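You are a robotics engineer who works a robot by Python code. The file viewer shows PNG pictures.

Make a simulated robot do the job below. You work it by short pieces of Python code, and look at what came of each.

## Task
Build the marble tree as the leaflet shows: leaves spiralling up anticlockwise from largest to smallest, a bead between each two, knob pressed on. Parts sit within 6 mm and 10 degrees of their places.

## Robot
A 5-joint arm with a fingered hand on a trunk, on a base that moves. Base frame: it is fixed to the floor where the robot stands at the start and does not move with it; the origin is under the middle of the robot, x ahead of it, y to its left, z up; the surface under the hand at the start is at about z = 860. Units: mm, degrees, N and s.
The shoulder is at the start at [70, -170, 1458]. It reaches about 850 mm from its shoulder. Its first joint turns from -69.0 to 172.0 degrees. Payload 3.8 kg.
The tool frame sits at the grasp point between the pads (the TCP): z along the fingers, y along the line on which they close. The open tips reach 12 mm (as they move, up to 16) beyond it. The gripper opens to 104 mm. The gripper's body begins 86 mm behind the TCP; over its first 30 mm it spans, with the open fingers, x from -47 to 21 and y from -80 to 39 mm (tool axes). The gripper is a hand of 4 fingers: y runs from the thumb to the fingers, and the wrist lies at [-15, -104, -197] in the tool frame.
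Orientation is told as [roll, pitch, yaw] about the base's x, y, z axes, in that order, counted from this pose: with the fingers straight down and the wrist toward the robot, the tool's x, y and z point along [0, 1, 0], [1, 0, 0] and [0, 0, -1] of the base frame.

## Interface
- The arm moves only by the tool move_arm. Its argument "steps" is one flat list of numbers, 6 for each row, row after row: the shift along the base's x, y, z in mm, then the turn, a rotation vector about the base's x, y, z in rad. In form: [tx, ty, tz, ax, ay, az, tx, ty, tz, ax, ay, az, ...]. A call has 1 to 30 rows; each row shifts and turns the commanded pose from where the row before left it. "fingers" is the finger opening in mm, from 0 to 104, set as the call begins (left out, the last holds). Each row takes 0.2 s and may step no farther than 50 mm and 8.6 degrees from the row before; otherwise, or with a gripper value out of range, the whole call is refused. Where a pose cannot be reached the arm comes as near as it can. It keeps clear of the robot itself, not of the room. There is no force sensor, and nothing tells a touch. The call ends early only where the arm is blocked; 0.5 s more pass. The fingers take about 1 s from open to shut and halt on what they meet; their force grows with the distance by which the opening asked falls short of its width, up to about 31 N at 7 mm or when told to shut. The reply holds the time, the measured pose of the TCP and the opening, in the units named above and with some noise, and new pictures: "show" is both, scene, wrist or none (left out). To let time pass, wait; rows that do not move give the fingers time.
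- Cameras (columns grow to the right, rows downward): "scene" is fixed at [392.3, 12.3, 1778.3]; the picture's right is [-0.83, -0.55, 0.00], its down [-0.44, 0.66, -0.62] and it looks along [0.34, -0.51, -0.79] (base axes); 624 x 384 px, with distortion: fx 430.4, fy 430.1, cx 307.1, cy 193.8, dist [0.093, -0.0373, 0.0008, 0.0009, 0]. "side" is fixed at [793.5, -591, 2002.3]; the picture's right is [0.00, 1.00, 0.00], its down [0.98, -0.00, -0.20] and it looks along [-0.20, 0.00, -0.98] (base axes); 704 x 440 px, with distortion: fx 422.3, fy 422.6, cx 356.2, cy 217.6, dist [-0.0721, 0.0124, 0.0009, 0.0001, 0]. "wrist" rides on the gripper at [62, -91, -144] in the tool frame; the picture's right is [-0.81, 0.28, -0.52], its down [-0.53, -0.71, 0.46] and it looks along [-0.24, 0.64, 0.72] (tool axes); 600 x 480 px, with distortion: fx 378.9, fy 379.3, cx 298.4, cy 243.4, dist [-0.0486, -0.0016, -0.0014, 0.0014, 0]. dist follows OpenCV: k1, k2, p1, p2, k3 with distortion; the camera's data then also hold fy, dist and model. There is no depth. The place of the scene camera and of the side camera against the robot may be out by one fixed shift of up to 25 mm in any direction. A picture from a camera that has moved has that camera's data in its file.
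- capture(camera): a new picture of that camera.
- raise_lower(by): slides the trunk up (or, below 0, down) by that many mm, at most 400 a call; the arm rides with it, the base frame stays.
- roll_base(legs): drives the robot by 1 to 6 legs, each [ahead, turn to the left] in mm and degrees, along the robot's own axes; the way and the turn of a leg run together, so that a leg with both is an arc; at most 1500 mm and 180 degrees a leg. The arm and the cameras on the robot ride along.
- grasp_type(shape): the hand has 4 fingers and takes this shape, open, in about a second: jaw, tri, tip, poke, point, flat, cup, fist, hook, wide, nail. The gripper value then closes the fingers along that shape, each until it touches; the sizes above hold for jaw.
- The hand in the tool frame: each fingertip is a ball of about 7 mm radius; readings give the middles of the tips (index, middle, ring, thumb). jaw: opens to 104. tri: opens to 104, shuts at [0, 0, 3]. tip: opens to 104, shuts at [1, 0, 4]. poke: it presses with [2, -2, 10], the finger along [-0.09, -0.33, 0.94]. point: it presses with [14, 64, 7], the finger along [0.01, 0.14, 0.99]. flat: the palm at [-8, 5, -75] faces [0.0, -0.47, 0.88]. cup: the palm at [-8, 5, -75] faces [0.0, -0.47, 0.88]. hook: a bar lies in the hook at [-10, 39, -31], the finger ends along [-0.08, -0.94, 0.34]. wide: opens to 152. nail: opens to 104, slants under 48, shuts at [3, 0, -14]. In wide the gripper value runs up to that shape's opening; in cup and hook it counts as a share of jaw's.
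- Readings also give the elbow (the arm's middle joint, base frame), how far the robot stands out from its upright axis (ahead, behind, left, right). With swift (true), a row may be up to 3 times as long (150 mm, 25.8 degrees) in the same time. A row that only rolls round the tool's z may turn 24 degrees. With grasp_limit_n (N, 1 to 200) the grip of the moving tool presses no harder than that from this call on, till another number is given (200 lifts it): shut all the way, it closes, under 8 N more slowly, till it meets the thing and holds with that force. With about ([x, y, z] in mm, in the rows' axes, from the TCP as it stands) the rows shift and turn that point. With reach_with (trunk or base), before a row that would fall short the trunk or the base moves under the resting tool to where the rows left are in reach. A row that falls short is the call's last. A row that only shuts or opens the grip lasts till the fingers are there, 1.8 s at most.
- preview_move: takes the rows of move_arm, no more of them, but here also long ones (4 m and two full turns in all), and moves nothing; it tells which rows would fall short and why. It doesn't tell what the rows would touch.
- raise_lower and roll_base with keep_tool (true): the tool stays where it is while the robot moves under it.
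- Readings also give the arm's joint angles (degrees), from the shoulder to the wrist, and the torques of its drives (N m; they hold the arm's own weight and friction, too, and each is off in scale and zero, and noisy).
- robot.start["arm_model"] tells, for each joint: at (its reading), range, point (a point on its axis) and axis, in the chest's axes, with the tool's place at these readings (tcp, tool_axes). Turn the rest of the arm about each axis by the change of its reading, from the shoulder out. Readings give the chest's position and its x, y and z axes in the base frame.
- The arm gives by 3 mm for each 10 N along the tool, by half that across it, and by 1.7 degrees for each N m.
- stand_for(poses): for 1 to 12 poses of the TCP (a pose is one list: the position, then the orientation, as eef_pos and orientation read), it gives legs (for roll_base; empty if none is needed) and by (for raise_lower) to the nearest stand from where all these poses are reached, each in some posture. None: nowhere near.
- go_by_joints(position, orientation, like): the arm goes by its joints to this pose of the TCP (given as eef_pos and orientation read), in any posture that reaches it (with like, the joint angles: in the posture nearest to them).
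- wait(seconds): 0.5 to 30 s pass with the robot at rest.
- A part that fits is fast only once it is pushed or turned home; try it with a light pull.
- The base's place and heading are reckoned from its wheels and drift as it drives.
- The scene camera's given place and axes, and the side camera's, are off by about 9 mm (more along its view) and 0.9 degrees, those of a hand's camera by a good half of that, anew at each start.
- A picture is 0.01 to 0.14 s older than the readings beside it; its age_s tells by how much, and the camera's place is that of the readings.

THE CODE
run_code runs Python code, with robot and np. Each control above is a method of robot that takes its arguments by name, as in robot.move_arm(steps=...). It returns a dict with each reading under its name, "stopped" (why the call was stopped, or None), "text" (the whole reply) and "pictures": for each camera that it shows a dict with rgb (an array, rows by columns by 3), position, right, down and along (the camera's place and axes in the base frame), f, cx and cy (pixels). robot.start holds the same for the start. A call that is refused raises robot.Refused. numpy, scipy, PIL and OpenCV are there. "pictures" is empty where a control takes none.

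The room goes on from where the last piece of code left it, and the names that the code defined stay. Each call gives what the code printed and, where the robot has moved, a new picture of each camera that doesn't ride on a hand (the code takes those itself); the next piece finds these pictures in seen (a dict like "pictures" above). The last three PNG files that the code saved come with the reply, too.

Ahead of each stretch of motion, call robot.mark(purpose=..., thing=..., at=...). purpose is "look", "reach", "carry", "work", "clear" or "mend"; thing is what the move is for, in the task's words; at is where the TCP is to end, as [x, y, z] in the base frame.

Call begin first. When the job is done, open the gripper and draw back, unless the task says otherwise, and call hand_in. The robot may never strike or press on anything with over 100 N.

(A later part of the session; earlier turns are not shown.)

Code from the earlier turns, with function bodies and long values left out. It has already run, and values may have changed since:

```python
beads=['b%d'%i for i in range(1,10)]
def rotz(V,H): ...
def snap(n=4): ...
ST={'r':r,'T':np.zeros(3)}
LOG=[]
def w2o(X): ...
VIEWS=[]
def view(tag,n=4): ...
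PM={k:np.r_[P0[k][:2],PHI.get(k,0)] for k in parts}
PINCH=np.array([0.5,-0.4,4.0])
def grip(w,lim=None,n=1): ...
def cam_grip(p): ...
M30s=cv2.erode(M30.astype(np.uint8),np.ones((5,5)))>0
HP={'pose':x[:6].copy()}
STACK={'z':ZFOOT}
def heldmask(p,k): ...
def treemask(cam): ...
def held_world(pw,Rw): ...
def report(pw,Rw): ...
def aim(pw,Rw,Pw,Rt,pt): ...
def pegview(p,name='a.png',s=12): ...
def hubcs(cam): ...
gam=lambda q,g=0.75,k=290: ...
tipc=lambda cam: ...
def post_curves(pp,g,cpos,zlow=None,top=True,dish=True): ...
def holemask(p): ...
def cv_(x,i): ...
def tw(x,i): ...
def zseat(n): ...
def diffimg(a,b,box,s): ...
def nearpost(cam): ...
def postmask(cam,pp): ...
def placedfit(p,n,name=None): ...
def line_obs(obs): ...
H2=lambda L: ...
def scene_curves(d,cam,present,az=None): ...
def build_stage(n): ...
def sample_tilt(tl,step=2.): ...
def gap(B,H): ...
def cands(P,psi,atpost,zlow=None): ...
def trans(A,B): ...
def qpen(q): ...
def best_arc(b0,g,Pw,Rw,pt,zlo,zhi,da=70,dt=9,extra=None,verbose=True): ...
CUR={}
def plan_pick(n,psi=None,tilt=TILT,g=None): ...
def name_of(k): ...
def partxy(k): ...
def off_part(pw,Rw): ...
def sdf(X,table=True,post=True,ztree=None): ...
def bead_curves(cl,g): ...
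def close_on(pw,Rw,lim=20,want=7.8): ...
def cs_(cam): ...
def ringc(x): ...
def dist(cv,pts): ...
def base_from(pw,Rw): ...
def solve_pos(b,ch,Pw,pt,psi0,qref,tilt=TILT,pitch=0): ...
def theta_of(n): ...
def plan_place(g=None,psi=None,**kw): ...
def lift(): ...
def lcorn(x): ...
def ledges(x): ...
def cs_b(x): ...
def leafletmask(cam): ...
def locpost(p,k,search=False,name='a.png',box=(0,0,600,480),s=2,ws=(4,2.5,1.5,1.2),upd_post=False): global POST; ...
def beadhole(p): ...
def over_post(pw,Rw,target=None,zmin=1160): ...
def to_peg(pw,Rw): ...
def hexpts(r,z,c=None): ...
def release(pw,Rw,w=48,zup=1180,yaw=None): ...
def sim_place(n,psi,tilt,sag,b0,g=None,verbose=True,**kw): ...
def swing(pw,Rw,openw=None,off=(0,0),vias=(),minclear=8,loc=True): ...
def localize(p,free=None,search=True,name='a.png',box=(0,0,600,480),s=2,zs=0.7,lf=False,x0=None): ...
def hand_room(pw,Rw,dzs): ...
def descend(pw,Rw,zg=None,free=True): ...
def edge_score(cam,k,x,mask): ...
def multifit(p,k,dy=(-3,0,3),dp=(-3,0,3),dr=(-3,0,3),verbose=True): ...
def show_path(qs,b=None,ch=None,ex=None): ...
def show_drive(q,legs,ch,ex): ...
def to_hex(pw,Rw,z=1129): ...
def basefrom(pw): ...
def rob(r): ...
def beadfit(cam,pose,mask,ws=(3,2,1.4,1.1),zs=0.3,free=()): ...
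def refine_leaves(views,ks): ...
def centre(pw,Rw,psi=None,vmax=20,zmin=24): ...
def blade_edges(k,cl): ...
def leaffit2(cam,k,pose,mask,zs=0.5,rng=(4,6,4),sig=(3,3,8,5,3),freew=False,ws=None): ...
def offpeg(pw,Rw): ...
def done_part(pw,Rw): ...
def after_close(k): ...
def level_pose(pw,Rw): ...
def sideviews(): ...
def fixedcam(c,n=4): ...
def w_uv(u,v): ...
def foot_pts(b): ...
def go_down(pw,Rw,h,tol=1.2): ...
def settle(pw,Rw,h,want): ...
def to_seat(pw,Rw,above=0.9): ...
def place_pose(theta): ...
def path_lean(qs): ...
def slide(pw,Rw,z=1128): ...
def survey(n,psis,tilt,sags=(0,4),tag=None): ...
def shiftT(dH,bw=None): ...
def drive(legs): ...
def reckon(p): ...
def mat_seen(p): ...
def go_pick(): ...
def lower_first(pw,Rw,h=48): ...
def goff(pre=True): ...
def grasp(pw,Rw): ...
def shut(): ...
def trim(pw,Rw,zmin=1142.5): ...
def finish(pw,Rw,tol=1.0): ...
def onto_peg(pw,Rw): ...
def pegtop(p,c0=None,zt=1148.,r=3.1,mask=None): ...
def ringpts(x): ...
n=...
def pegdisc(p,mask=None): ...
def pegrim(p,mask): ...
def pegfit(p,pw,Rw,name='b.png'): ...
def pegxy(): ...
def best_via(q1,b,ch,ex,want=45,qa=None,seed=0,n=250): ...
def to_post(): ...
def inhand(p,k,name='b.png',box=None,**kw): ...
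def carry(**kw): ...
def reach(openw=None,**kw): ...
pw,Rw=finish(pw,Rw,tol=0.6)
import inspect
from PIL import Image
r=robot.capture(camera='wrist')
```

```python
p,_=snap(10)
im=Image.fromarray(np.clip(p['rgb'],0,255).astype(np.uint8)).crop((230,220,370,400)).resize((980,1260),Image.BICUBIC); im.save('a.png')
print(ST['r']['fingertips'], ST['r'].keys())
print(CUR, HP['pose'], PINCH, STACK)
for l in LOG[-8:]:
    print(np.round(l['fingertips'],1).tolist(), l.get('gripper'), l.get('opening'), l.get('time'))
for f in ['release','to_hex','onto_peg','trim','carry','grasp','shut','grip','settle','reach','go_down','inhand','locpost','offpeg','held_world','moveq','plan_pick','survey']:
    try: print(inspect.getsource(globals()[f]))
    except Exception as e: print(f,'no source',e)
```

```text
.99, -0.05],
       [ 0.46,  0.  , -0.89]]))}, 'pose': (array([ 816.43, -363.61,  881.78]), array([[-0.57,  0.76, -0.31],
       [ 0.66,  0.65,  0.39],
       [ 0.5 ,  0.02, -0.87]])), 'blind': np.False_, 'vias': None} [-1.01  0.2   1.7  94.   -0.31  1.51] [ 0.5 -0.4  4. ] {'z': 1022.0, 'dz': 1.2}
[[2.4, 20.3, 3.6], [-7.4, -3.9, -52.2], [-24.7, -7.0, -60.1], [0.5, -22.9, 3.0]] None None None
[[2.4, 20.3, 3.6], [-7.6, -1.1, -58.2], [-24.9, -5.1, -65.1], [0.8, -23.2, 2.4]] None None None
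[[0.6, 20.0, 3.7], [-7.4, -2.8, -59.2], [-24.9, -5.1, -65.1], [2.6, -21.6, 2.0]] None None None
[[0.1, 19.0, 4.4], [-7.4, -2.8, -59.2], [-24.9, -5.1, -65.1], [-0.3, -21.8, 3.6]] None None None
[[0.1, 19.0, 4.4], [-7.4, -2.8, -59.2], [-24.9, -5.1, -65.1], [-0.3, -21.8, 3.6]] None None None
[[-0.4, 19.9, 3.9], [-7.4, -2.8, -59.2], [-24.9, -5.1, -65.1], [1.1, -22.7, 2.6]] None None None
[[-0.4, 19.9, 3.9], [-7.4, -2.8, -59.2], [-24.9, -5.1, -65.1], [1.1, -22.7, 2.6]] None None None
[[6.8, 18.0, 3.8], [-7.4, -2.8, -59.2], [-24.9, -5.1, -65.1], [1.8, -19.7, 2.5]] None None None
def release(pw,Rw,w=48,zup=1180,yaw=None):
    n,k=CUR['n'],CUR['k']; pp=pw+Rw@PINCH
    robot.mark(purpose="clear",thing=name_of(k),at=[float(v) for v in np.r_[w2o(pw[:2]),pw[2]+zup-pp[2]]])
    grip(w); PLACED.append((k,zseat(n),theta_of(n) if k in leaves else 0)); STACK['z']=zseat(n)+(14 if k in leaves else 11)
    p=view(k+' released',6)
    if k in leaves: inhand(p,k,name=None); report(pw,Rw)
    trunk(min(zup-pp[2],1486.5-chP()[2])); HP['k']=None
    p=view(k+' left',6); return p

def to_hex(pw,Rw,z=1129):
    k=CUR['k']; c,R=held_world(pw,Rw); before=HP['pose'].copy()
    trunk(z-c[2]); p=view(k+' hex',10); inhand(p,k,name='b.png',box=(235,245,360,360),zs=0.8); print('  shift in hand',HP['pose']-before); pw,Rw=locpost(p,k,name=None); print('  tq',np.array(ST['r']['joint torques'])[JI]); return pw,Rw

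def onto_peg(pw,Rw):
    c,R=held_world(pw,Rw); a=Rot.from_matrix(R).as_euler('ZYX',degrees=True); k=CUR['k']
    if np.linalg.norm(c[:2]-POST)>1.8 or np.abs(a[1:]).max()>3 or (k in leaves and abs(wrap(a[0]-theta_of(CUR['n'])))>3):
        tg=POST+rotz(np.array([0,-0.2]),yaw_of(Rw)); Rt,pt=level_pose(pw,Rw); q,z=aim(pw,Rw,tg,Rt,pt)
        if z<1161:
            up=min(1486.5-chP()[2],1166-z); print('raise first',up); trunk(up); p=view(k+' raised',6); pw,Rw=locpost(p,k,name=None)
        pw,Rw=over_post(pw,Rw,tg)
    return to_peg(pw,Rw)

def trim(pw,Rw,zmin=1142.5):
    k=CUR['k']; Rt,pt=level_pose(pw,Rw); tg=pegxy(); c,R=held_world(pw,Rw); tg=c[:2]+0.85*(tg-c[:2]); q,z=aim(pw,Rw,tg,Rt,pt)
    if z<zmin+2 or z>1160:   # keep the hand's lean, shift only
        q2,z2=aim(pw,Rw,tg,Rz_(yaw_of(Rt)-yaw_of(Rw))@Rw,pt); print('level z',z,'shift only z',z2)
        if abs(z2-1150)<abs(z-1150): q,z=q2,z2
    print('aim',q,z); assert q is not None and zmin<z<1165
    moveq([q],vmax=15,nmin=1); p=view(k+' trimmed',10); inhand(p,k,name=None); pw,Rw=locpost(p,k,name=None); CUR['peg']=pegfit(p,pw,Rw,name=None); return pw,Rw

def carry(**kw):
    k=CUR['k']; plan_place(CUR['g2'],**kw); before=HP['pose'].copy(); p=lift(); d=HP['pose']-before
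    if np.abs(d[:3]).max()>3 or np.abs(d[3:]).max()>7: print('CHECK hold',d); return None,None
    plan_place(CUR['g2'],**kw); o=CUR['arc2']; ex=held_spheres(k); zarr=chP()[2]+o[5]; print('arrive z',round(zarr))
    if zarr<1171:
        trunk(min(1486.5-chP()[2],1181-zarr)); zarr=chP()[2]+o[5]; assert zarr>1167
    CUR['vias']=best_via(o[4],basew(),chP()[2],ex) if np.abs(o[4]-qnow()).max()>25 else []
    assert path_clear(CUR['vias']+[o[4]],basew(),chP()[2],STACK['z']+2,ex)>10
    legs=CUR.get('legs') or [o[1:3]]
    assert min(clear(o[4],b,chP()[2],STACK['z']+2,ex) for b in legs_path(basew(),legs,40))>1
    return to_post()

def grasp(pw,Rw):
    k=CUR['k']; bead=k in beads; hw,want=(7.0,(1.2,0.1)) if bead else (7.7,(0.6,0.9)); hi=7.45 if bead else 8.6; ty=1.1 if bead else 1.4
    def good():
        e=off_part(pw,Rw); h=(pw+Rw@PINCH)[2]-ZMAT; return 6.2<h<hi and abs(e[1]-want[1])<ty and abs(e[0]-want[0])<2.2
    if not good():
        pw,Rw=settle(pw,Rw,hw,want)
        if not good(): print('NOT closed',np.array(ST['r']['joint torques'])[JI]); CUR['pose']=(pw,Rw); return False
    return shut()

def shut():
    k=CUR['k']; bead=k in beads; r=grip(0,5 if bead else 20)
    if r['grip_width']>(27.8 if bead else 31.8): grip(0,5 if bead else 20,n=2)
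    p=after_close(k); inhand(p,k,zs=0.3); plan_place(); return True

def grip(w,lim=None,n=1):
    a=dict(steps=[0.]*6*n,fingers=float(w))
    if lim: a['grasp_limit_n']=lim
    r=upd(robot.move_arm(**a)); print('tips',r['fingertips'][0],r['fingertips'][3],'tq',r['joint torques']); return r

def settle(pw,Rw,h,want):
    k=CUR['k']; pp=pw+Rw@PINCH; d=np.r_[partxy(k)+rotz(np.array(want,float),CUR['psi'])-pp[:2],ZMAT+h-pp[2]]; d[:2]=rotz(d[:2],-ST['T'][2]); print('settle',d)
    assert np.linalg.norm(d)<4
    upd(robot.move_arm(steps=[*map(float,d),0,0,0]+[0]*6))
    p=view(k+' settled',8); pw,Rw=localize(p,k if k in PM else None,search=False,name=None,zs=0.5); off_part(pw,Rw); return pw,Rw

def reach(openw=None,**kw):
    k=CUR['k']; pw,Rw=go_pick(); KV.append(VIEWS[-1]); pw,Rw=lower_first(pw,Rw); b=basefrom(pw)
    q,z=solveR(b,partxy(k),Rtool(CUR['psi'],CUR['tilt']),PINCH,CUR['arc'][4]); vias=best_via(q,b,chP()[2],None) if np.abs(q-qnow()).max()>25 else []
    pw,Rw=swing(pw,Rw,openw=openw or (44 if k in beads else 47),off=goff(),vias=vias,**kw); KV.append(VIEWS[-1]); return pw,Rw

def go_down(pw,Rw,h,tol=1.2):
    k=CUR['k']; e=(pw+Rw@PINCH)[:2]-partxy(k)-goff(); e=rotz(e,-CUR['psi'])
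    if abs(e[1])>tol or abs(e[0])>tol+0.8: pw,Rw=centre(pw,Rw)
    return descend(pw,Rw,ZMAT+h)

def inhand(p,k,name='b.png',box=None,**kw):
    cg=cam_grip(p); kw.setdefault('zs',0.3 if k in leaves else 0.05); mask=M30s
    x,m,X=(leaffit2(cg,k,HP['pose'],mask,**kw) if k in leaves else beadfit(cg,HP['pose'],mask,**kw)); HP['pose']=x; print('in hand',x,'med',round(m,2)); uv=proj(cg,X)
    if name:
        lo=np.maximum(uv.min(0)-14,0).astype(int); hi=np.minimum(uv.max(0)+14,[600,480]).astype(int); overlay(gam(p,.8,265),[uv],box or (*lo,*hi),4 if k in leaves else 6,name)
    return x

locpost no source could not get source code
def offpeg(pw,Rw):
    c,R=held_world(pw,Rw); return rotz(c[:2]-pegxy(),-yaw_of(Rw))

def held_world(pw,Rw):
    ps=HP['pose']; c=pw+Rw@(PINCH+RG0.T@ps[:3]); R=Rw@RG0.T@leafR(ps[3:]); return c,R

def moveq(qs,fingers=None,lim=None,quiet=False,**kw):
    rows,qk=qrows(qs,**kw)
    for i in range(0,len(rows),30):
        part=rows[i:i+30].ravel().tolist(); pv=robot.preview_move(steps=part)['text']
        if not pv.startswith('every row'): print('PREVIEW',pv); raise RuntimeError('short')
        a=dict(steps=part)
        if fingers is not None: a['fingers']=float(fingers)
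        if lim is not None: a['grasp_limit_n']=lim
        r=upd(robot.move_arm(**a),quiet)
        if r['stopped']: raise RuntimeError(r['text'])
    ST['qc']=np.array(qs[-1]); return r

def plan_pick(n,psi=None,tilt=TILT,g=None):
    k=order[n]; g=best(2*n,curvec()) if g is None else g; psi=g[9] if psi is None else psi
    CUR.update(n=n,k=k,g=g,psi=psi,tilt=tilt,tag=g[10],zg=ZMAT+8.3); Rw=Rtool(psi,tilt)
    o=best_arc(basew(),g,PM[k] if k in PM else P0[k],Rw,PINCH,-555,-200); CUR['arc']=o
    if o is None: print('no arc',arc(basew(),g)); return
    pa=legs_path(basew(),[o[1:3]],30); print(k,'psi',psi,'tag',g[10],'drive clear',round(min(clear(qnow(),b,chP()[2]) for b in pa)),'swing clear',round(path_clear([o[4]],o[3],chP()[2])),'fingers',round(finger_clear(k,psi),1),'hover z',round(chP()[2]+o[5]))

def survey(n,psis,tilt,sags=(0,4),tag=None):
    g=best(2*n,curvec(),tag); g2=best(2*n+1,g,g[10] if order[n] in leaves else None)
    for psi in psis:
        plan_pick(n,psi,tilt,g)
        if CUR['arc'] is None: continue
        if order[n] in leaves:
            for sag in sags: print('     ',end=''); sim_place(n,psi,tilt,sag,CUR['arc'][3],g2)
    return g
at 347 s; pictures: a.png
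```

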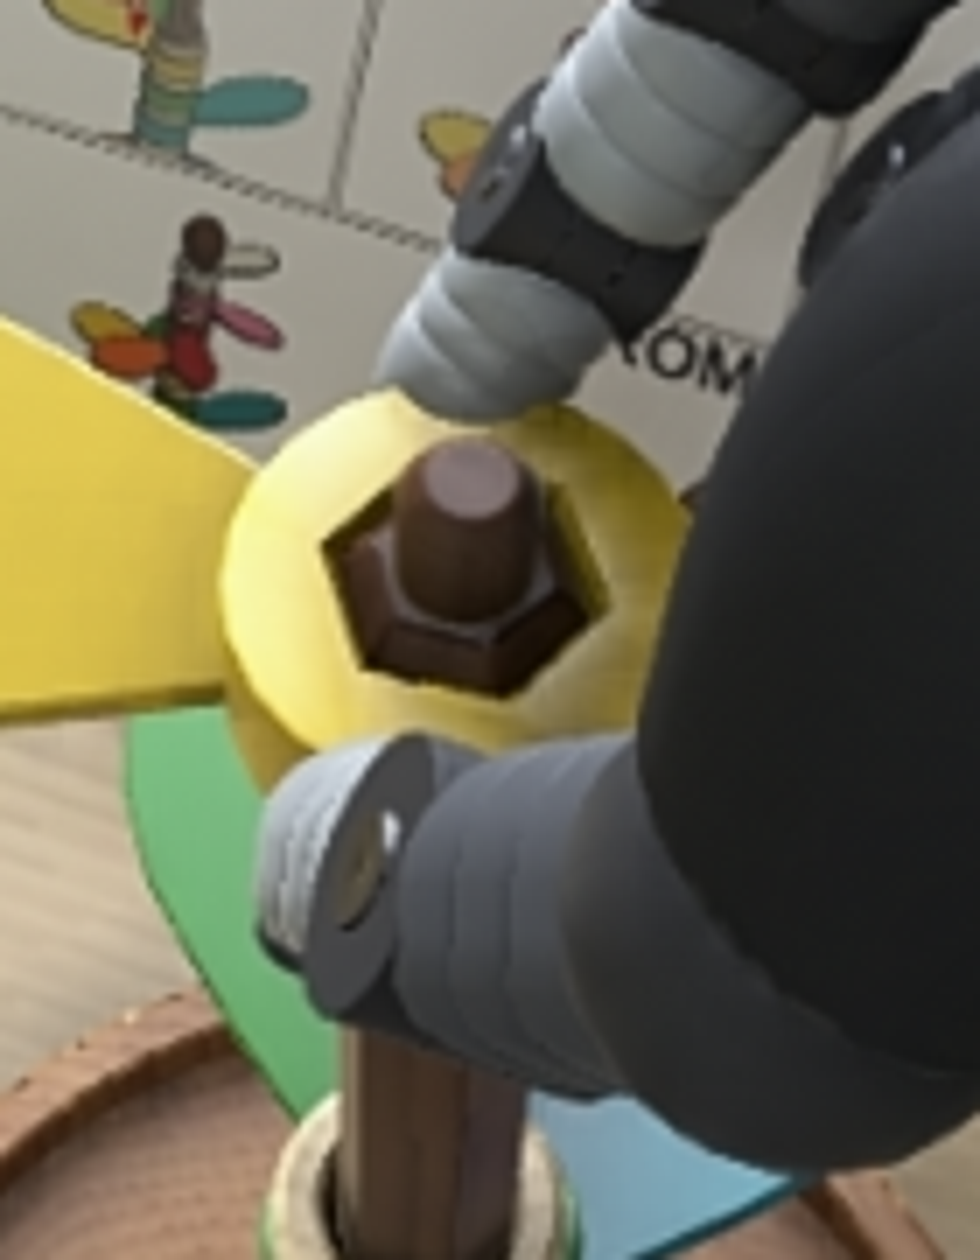

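```python
robot.mark(purpose="carry",thing=name_of(CUR['k']),at=[float(v) for v in np.r_[w2o(pw[:2]),1031]])
grip(0,10)
p=view('yellow eased',8); inhand(p,'yellow',name=None,zs=0.8); pw,Rw=locpost(p,'yellow',name=None)
c,R=held_world(pw,Rw); print(c)
if c[2]>1126:
    pw,Rw=to_hex(pw,Rw,1115); print(ST['r']['fingertips'])
```

```text
t 347.9 stopped None tcp [511.4, -932.0, 1134.1] [30.3, -1.7, -11.8] w 24.9 q [-39.8 106.   86.1  17.3 137.3] chest [-28.9, -500.8, 1408.6] H 3.59
tips [-0.3, 17.7, 3.5] [1.7, -21.1, 3.7] tq [8.61, 10.49, 1.12, -1.35, 0.22, 0.09, 0.13]
in hand [-2.05 -2.24  1.1  86.29  0.65  3.7 ] med 0.13
locpost [ 1.38 -0.15  0.18 -0.05  0.02 -0.02  0.05 -0.49  0.02  0.08 -0.05] n [7, 42, 80, 62] med 0.16 T [ 2.38 -6.49 -1.25]
  part: off post (grip xy) [-1.06 -0.26] z mid 1131.4 yaw,pitch,roll [73.25  0.34  1.98] | hand yaw -13.0 tilt 30.2 pitch 1.7
[ 491.31 -948.46 1131.43]
t 350.9 stopped None tcp [511.9, -930.6, 1116.3] [30.3, -1.7, -11.8] w 24.0 q [-39.7 106.   86.1  17.4 137.3] chest [-27.6, -500.6, 1391.6] H 3.56
in hand [-2.76 -2.72  1.12 86.58  0.66  4.51] med 0.18
  shift in hand [-0.71 -0.47  0.01  0.28  0.01  0.81]
locpost [-0.17 -1.46  0.34 -0.02  0.    0.03  0.01 -0.5  -0.    0.02 -0.14] n [1, 40, 68, 65] med 0.18 T [ 1.69 -7.72 -1.22]
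  part: off post (grip xy) [-1.67 -0.84] z mid 1114.0 yaw,pitch,roll [73.59  0.24  2.81] | hand yaw -13.0 tilt 30.3 pitch 1.7
  tq [ 8.37 10.75 -1.22  0.    0.17]
[[-0.3, 17.7, 3.5], [-7.4, -2.8, -59.2], [-24.9, -5.1, -65.1], [0.7, -20.8, 2.7]]
at 352 s; pictures: scene, side, b.png
```

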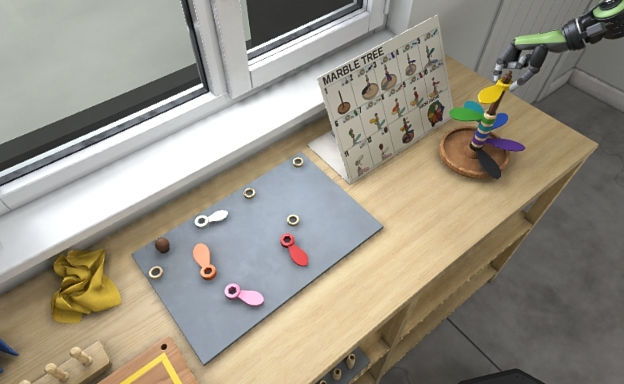

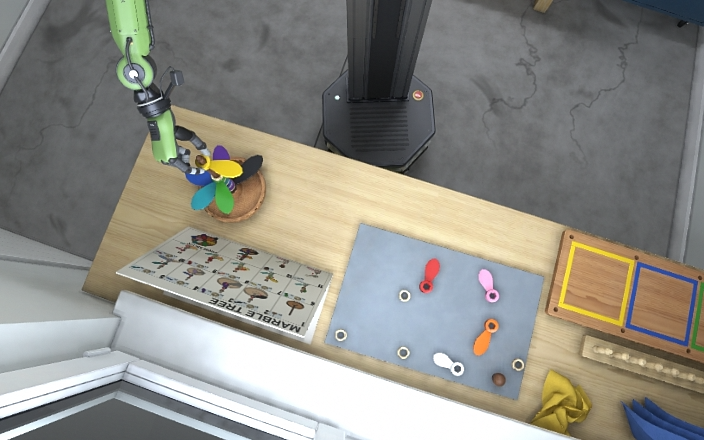

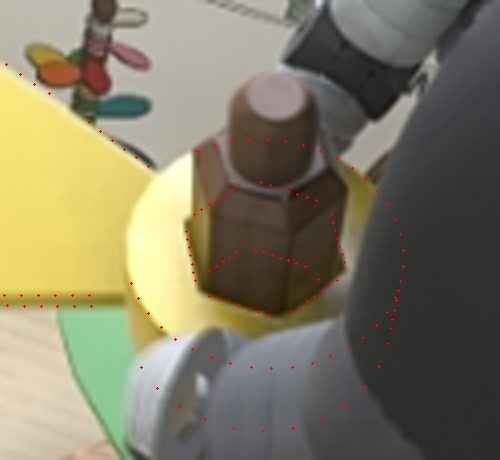

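```python
p=VIEWS[-1]; cg=cam_grip(p); cpos=np.array(cg['position']); print('cam in grip',cpos)
x=HP['pose'].copy(); ray=(x[:3]-cpos); ray/=np.linalg.norm(ray); print('ray',ray)
e=np.array([-1.67,-0.84]); s=-(e@ray[:2])/(ray[:2]@ray[:2]); print('along ray',s,'dz',s*ray[2])
for zs in (0.8,5):
    xx,m,X=leaffit2(cg,'yellow',x,M30s,zs=zs); print(zs,xx,m)
for dz in (0,-1.5,-3,-4.5,-6):
    x0=x.copy(); x0[:3]+=ray*dz/ray[2]; xx,m,X=leaffit2(cg,'yellow',x0,M30s,zs=0.01); print(dz,xx,round(m,3))
```

```text
cam in grip [-96.33 -22.92 165.48]
ray [ 0.49  0.11 -0.86]
along ray 3.5955627668505508 dz -3.1069662868371344
0.8 [-2.79 -2.73  1.17 86.56  0.68  4.55] 0.18416763729998242
5 [-2.85 -2.74  1.25 86.52  0.71  4.62] 0.1827000332338989
0 [-2.8  -2.71  1.12 86.51  0.64  4.76] 0.191
-1.5 [-1.83 -2.37 -0.38 87.    0.06  3.96] 0.177
-3 [-0.74 -2.05 -1.88 87.68 -0.48  2.35] 0.127
-4.5 [ 0.24 -1.73 -3.38 88.22 -1.12  1.36] 0.144
-6 [ 1.17 -1.39 -4.88 88.69 -1.76  0.64] 0.166
at 352 s; pictures: none, as the robot has not moved
```

```python
x0=x.copy(); x0[:3]+=ray*-3/ray[2]; HP['pose'],m,X=leaffit2(cg,'yellow',x0,M30s,zs=0.01)
print(held_world(pw,Rw)[0])
pw,Rw=to_seat(pw,Rw,above=0.5); print(ST['r']['fingertips'])
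```

```text
[ 492.79 -948.7  1111.11]
t 353.6 stopped None tcp [511.9, -932.3, 1035.9] [30.3, -1.7, -11.8] w 22.9 q [-39.7 106.1  85.9  17.6 137.4] chest [-29.1, -499.4, 1310.6] H 3.55
in hand [-1.77 -2.19 -1.01 87.36  0.03  2.98] med 0.16
  shift in hand [-1.03 -0.14  0.88 -0.31  0.51  0.63] due mid 1030.2
locpost [-0.55  0.16 -0.08 -0.09  0.01 -0.07 -0.42 -0.43  0.04  0.45 -0.14] n [16, 35, 53, 41] med 0.21 T [ 2.79 -6.48 -1.3 ]
  part: off post (grip xy) [-0.42 -0.08] z mid 1031.5 yaw,pitch,roll [74.27 -0.29  1.26] | hand yaw -13.1 tilt 30.2 pitch 1.7
  tq [ 8.44 10.93 -1.49 -0.01  0.16]
[[-0.3, 17.7, 3.5], [-7.4, -2.8, -59.2], [-24.9, -5.1, -65.1], [0.7, -20.8, 2.7]]
at 354 s; pictures: scene, side, a.png
```

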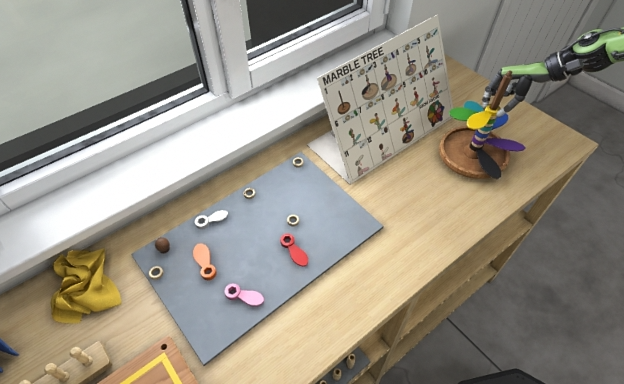

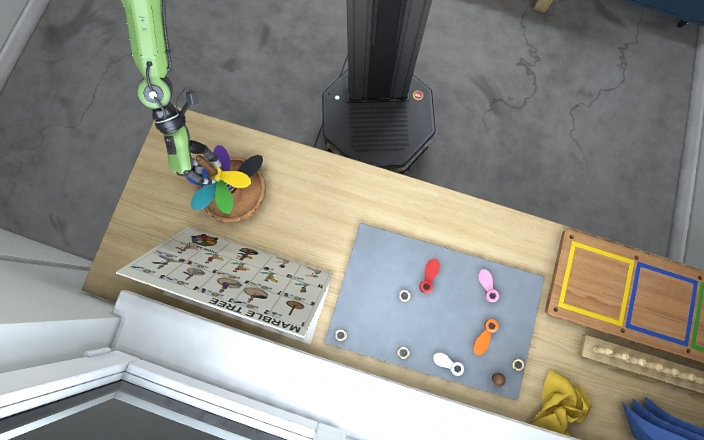

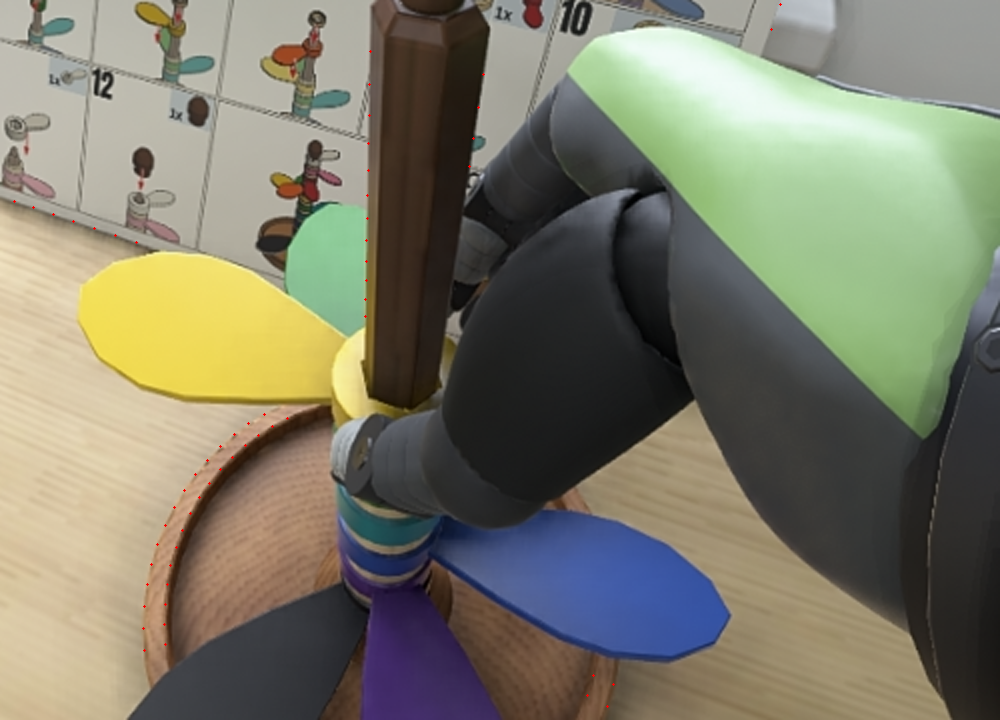

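```python
pw,Rw=done_part(pw,Rw)
```

```text
t 355.3 stopped None tcp [511.9, -932.6, 1035.4] [30.3, -1.7, -11.8] w 47.4 q [-39.8 106.   85.9  17.6 137.4] chest [-28.9, -501.7, 1309.8] H 3.57
tips [-0.5, 31.9, 4.1] [0.2, -32.5, 3.1] tq [8.78, 11.41, 1.05, -1.23, 0.22, 0.1, 0.22]
in hand [-2.14 -2.1  -0.94 90.09  3.3   2.83] med 0.14
  part: off post (grip xy) [-0.79  0.01] z mid 1031.5 yaw,pitch,roll [76.9   3.06  1.09] | hand yaw -13.1 tilt 30.2 pitch 1.7
t 357.5 stopped None tcp [510.9, -931.7, 1182.4] [30.3, -1.7, -11.8] w 47.6 q [-39.8 105.8  86.   17.5 137.1] chest [-28.8, -501.7, 1459.8] H 3.57
locpost [ 0.06 -0.47  0.56 -0.01 -0.    0.1  -0.15 -0.69 -0.   -0.21 -0.1 ] n [0, 23, 139, 66] med 0.19 T [ 1.37 -7.11 -1.2 ]
pinch [ 493.05 -947.5  1179.83]
placed yellow z mid 1031.1 (due 1029.0) yaw 438.0 (due 436.7) pitch 3.1 roll 0.1 med 0.17
b2     pick  uvH [ 171. -441.   50.] ch 1216.0 q [-44.  98.  78.   8. 146.] psi 10.0 tag 0.0 rel [ 477. -571. -337.] arc [83. 47.  1.]
b2     place uvH [  94. -513.    4.] ch 1334.0 q [-42. 108.  88.   9. 145.] psi -20.0 tag 0.0 rel [ 520. -469. -290.] arc [-108.  -45.    1.]
orange pick  uvH [ 201. -337.   80.] ch 1354.0 q [ 26.  48.  28. -85. 157.] psi -100.0 tag 120.0 rel [ 264. -729. -476.] arc [222.  76.  -1.]
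orange place uvH [ 103. -770.   41.] ch 1338.0 q [-52. 102.  53.  77. 100.] psi 67.0 tag 120.0 rel [ 351. -542. -283.] arc [-452.  -39.   -0.]
b9     pick  uvH [ 193. -346.   54.] ch 1333.0 q [ 26.  52.  23. -69. 141.] psi -110.0 tag 0.0 rel [ 264. -794. -454.] arc [421.  13. 103.]
b9     place uvH [ 118. -415.   -4.] ch 1365.0 q [-44. 110.  90.  -3. 156.] psi -40.0 tag 0.0 rel [ 533. -483. -296.] arc [-106.  -57.   -1.]
at 358 s; pictures: scene, side, a.png
```

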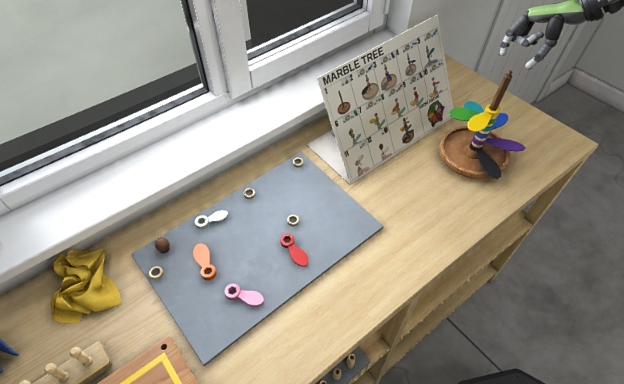

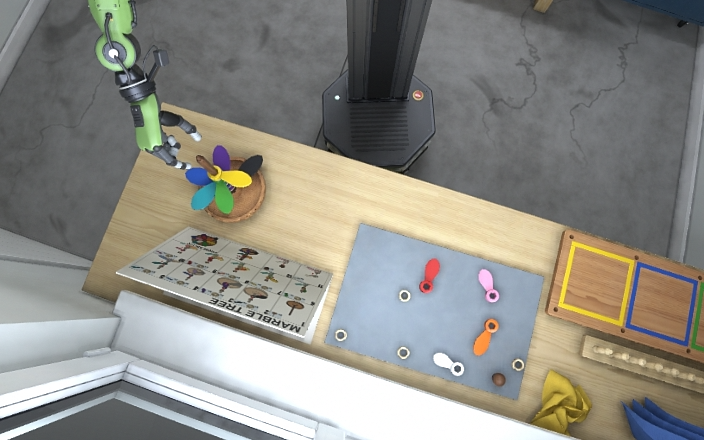

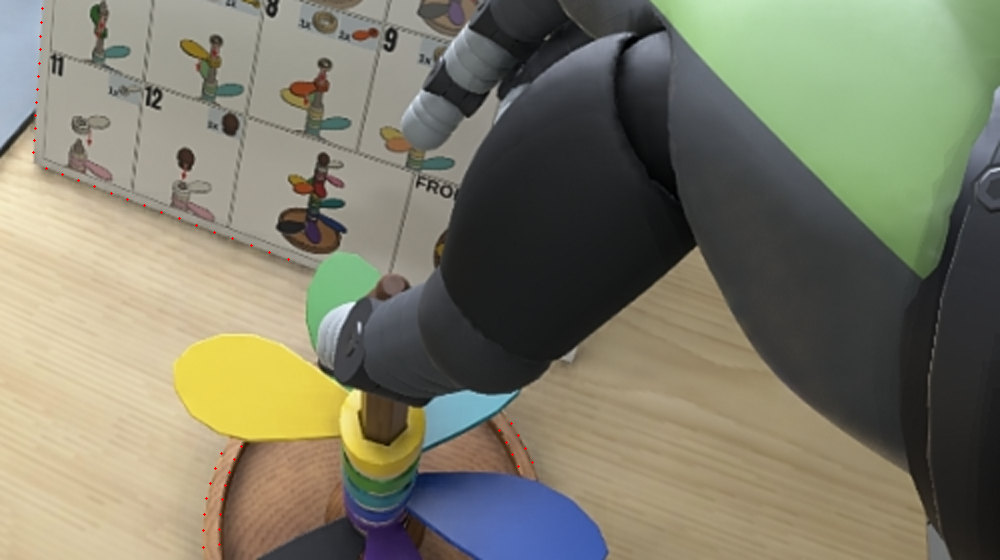

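```python
STACK['dz']=1.9
plan_pick(11); print({k:np.round(v,1) for k,v in PM.items()})
```

```text
arc 83 47.3 (resid 1) cost 2.3 q [-45.  98.  78.   7. 146.] z -337 [-352 -321] dq 3.4 gap 63
b2 psi 10.0 tag 0.0 drive clear 28 swing clear 159 fingers 38.4 hover z 1123
{'black': array([ 800.5, -165.4,  -21. ]), 'purple': array([ 833.7, -619.1,  166.1]), 'blue': array([ 701.6, -457.9, -105.5]), 'teal': array([ 880.1, -349.1, -104.8]), 'green': array([ 686.1, -339.2,   -9.7]), 'yellow': array([ 824.4, -530.9,   -2.7]), 'orange': array([ 857.5, -251.6,  -30.3]), 'red': array([ 755.2, -420.9,  159.9]), 'pink': array([ 779.6, -245.8, -162.2]), 'white': array([ 964.4, -345.8, -119.5]), 'b1': array([ 627.9, -484.6,    0. ]), 'b2': array([ 778.7, -478.5,   -0. ]), 'b3': array([ 808.5, -414.9,    0. ]), 'b4': array([ 813., -362.,   -0.]), 'b5': array([ 833.9, -320.2,    0. ]), 'b6': array([ 737.5, -152.2,   -0. ]), 'b7': array([ 957.3, -184.8,   -0. ]), 'b8': array([ 924. , -483.8,   -0. ]), 'b9': array([ 879.7, -645.5,   -0. ])}
at 358 s; pictures: none, as the robot has not moved
```

```python
def pegxy():
    if CUR['k'] in beads: return CUR['peg']+rotz(np.array([0.4,0.2]),CUR['psi2'])
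    return CUR['peg']
pw,Rw=reach()
```

```text
t 360.2 stopped None tcp [726.6, -357.6, 1182.9] [30.1, -1.7, 35.8] w 47.6 q [-39.9 106.   86.1  17.3 137.3] chest [44.4, -464.2, 1459.7] H 51.12
loc [ 3.44  1.79  0.6   0.04  0.01 -0.21  0.    0.    0.  ] n 263 med 0.18 T [12.79 -2.24 -2.22] pinch [ 723.31 -386.1  1179.77] yaw 33.5 tilt 30.2 pitch 1.7
seen 274 base [  39.2  -467.81   48.9 ] planned [  34.62 -472.72   49.64]
lower by -204 clear 22 end above mat 48 dq [ -5.  -8.  -7. -10.   8.]
t 363.1 stopped None tcp [724.6, -357.8, 980.0] [30.3, -1.6, 35.6] w 47.6 q [-39.8 105.9  86.   17.4 137.2] chest [43.0, -465.1, 1256.6] H 51.09
loc [-0.34 -0.39 -0.32 -0.07 -0.07  0.08  0.    0.    0.  ] n 270 med 0.2 T [11.89 -3.67 -2.13] pinch [ 721.91 -386.21  976.1 ] yaw 33.5 tilt 30.2 pitch 1.7
  pinch off part (grip xy) [  3.58 108.26] above mat 105.7
to [-44.45  98.25  78.76   7.3  145.82] hover z 922 clear 26
t 364.8 stopped None tcp [785.9, -447.1, 923.3] [30.2, 0.1, 12.2] w 43.8 q [-44.4  98.2  78.7   7.5 145.9] chest [43.7, -463.9, 1254.6] H 51.09
loc [ 0.51 -1.7  -0.21 -0.04 -0.12 -0.04  0.    0.    0.  ] n 311 med 0.26 T [12.72 -4.84 -2.17] pinch [ 780.35 -478.81  920.  ] yaw 10.0 tilt 30.1 pitch 0.0
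  pinch off part (grip xy) [ 1.59 -0.64] above mat 49.6
at 365 s; pictures: scene, side, a.png, b.png
```

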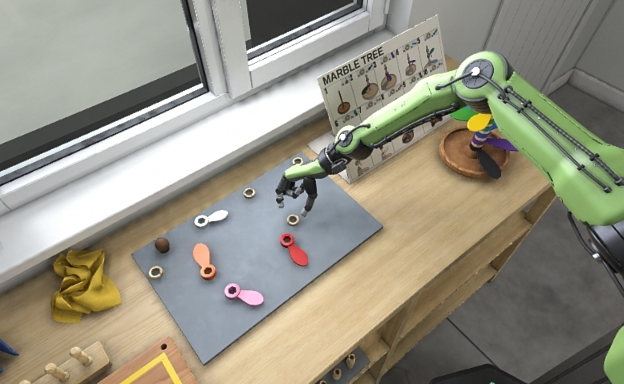

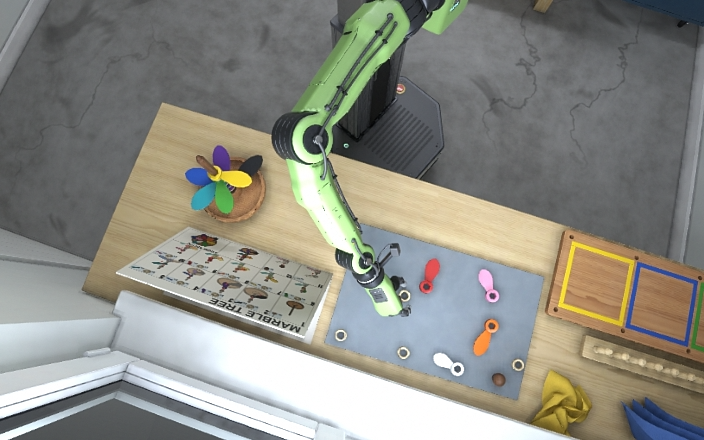

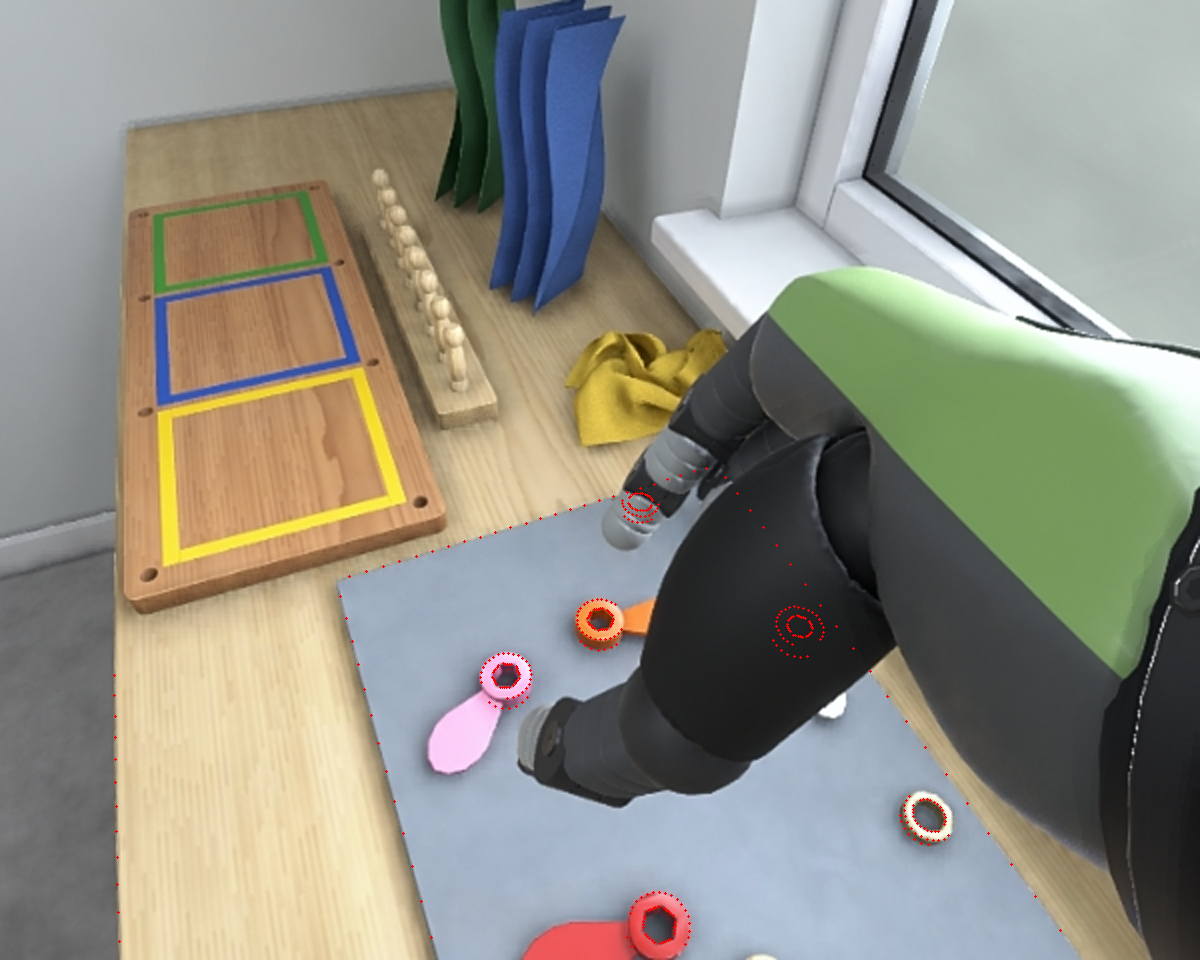

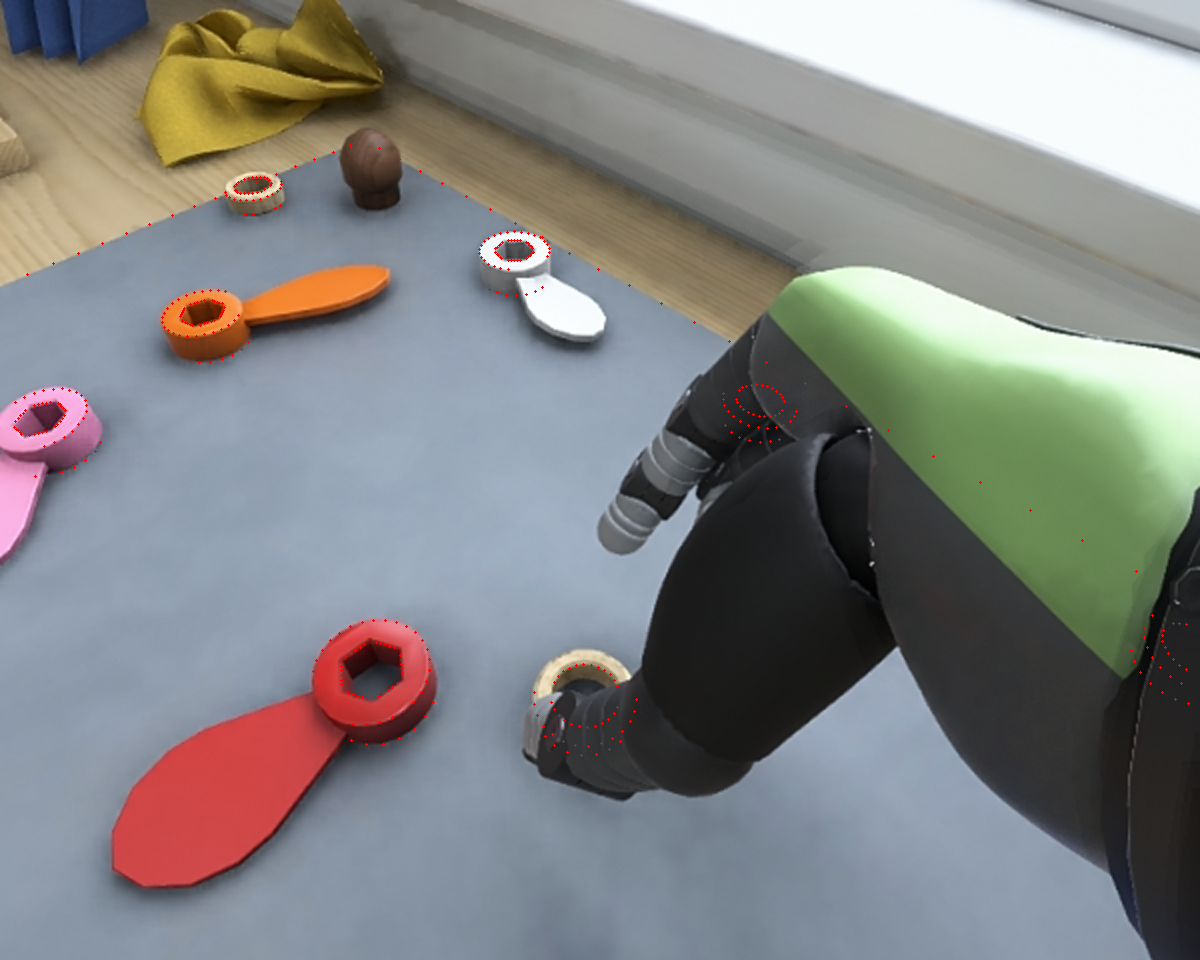

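```python
pw,Rw=go_down(pw,Rw,6.9); ok=grasp(pw,Rw); print(ok)
```

```text
t 365.9 stopped None tcp [786.3, -445.5, 880.8] [30.1, 0.1, 12.2] w 44.1 q [-44.4  98.4  78.6   7.6 145.9] chest [44.0, -463.6, 1211.6] H 51.09
dtq [ 0.26 -1.44  0.09  0.   -0.06]
loc [-0.24 -0.55 -0.67 -0.09 -0.13  0.   -0.17  0.16  0.  ] n 294 med 0.25 T [12.45 -5.45 -2.17] pinch [ 780.91 -478.4   877.03] yaw 10.1 tilt 30.0 pitch 0.1
  pinch off part (grip xy) [ 2.35 -0.53] above mat 6.7
  pinch off part (grip xy) [ 2.35 -0.53] above mat 6.7
t 367.9 stopped None tcp [785.8, -447.0, 881.0] [30.0, 0.1, 12.1] w 25.7 q [-44.4  98.3  78.7   7.5 145.9] chest [42.3, -464.6, 1212.4] H 51.09
tips [0.3, 18.9, 4.0] [-0.2, -21.8, 3.2] tq [6.93, 11.92, 1.07, -0.64, 0.24, 0.03, 0.23]
loc [ 0.29  0.71 -0.43 -0.04 -0.09  0.04  0.    0.    0.  ] n 265 med 0.26 T [12.43 -5.25 -2.13] pinch [ 780.18 -478.96  877.48] yaw 10.1 tilt 30.0 pitch 0.0
expected [-2.    0.95 -1.63  0.    0.05  0.01]
in hand [-1.03  0.93 -1.6   0.    0.92 -0.29] med 0.2
arc -112 -44.8 (resid 1) cost 2.5 q [-42. 108.  88.   9. 145.] z -291 [-311 -271] dq 3.7 gap 73
place yaw -20.0 tilt 30.0 pitch 0.0 chest 1475 swing clear 176 lean 0 drive clear 21
clear at seat 15.0 chest low 1334
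True
at 368 s; pictures: scene, side, a.png, b.png
```

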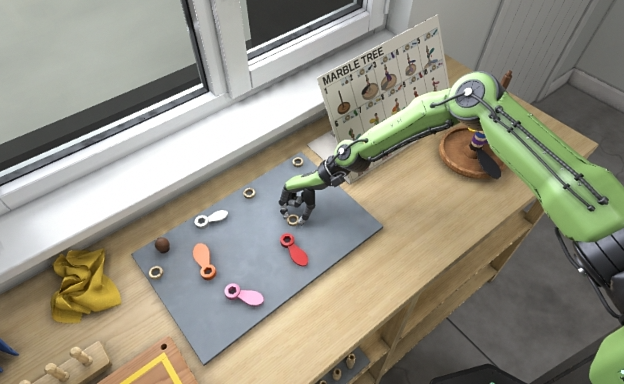

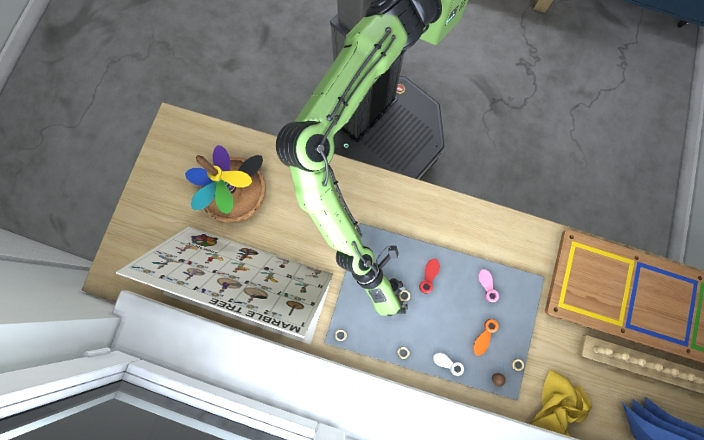

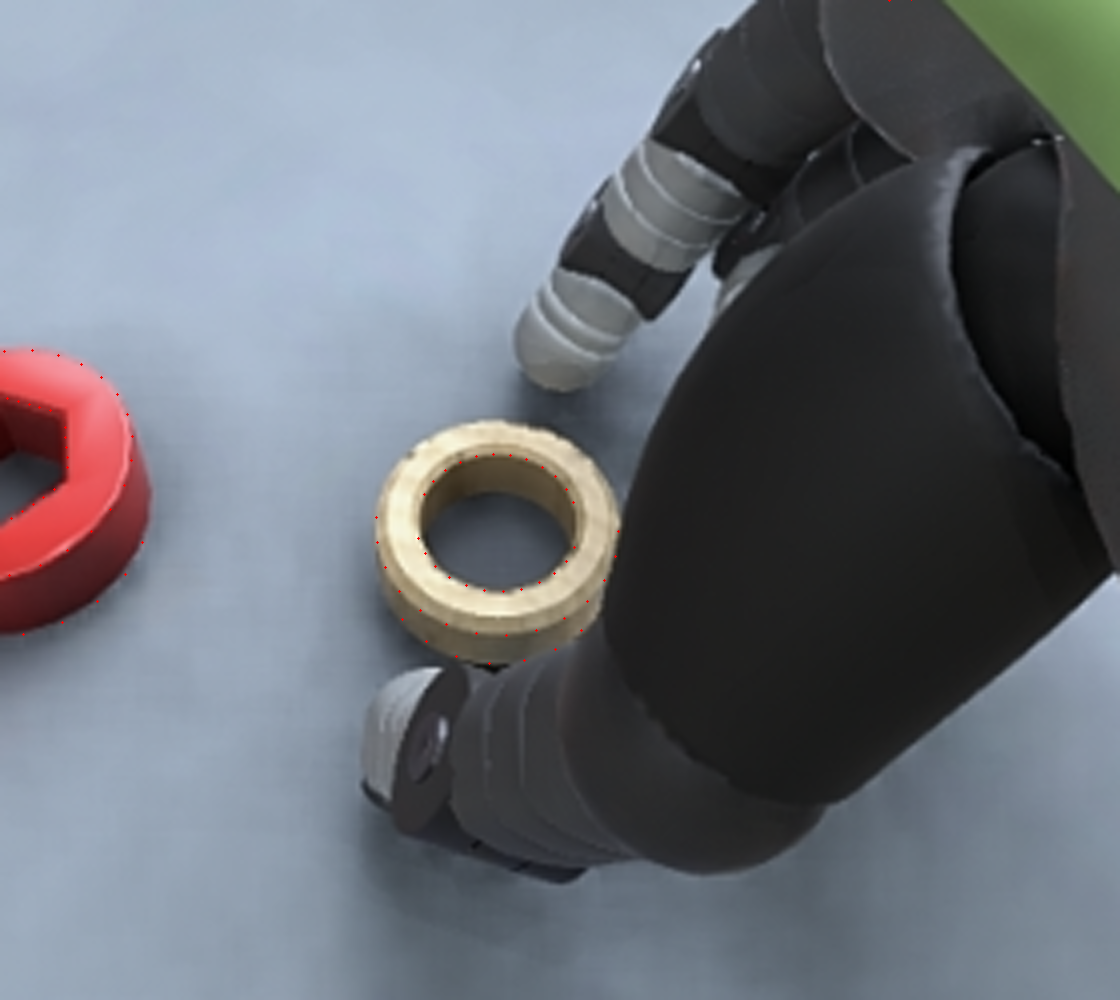

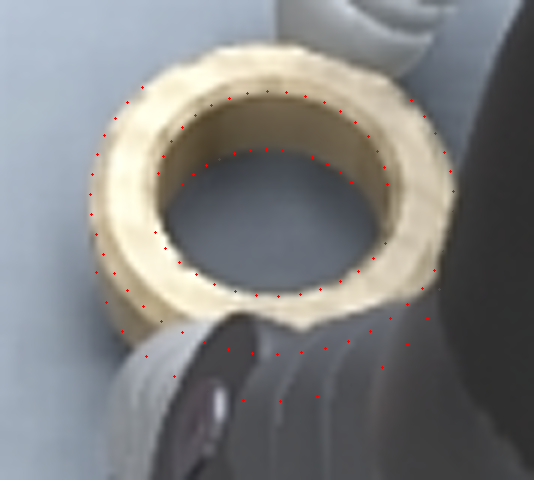

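```python
pw,Rw=carry()
if pw is not None:
    pw,Rw=onto_peg(pw,Rw); print('off peg',offpeg(pw,Rw))
```

```text
arc -112 -44.8 (resid 1) cost 2.5 q [-42. 108.  88.   9. 145.] z -291 [-311 -271] dq 3.7 gap 73
place yaw -20.0 tilt 30.0 pitch 0.0 chest 1475 swing clear 176 lean 0 drive clear 21
clear at seat 15.0 chest low 1334
t 371.5 stopped None tcp [787.4, -447.4, 1142.5] [30.2, 0.2, 12.2] w 25.7 q [-44.4  98.3  78.7   7.7 145.8] chest [43.1, -463.6, 1474.2] H 51.09
[0.3, 18.9, 4.0] [-0.2, -21.8, 3.2]
in hand [-0.98  0.81 -1.6   0.    1.05  0.66] med 0.22
arc -113 -44.8 (resid 1) cost 2.5 q [-42. 108.  88.   9. 145.] z -291 [-310 -271] dq 3.7 gap 72
place yaw -20.0 tilt 30.0 pitch 0.0 chest 1475 swing clear 177 lean 0 drive clear 21
clear at seat 15.0 chest low 1334
arrive z 1183
t 373.0 stopped None tcp [736.2, -355.7, 1189.1] [30.0, 0.1, 26.6] w 25.7 q [-42.  107.7  88.    8.9 145.3] chest [44.5, -464.2, 1476.5] H 51.09
t 376.0 stopped None tcp [510.3, -937.2, 1188.5] [29.8, -0.1, -19.1] w 26.4 q [-42.1 107.9  88.1   8.5 145.3] chest [-52.5, -516.8, 1476.7] H 5.46
in hand [-0.77  0.96 -1.6   0.    0.98 -1.21] med 0.18
locpost [-3.46 -2.13  0.29 -0.05  0.01 -0.06 -0.22 -0.54 -0.    0.01  0.  ] n [18, 22, 54, 72] med 0.24 T [ 3.15 -5.44 -1.41]
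  part: off post (grip xy) [-0.76 -3.39] z mid 1184.2 yaw,pitch,roll [-20.47   0.88  -1.54] | hand yaw -20.5 tilt 29.7 pitch 0.1
base [ -62.07 -520.79    4.05] planned [ -60.08 -519.29    4.16]
aim [-41.92 108.28  88.28   8.56 145.92] 1186.934013127208
t 376.7 stopped None tcp [512.5, -934.1, 1191.4] [29.8, 0.0, -19.1] w 26.4 q [-42.2 108.4  88.4   8.2 145.8] chest [-54.3, -516.2, 1476.9] H 5.46
in hand [-0.76  0.97 -1.6   0.    0.93 -1.23] med 0.17
locpost [ 0.72 -1.29  0.3  -0.07  0.02 -0.02 -0.2  -0.45 -0.01 -0.06 -0.1 ] n [19, 21, 54, 71] med 0.19 T [ 4.48 -6.08 -1.44]
  part: off post (grip xy) [ 0.46 -0.66] z mid 1186.9 yaw,pitch,roll [-20.53   0.89  -1.59] | hand yaw -20.5 tilt 29.6 pitch 0.0
t 377.8 stopped None tcp [511.1, -933.9, 1155.2] [29.8, 0.0, -19.2] w 26.4 q [-42.1 108.4  88.5   8.1 145.9] chest [-53.2, -515.5, 1438.8] H 5.46
in hand [-0.79  0.97 -1.6   0.    1.17 -0.91] med 0.19
locpost [-0.81 -0.41  0.49 -0.08  0.02  0.04 -0.33 -0.68  0.01  0.1  -0.11] n [6, 23, 41, 74] med 0.24 T [ 3.41 -6.11 -1.4 ]
  part: off post (grip xy) [-0.21 -0.26] z mid 1149.7 yaw,pitch,roll [-20.56   1.11  -1.23] | hand yaw -20.6 tilt 29.7 pitch 0.1
  part off peg: disc [-0.33 -0.23] 21 rim [ 0.04 -0.07] 25 post [-0.21 -0.26]
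off peg [-0.63 -0.4 ]
at 378 s; pictures: scene, side, a.png, b.png
```

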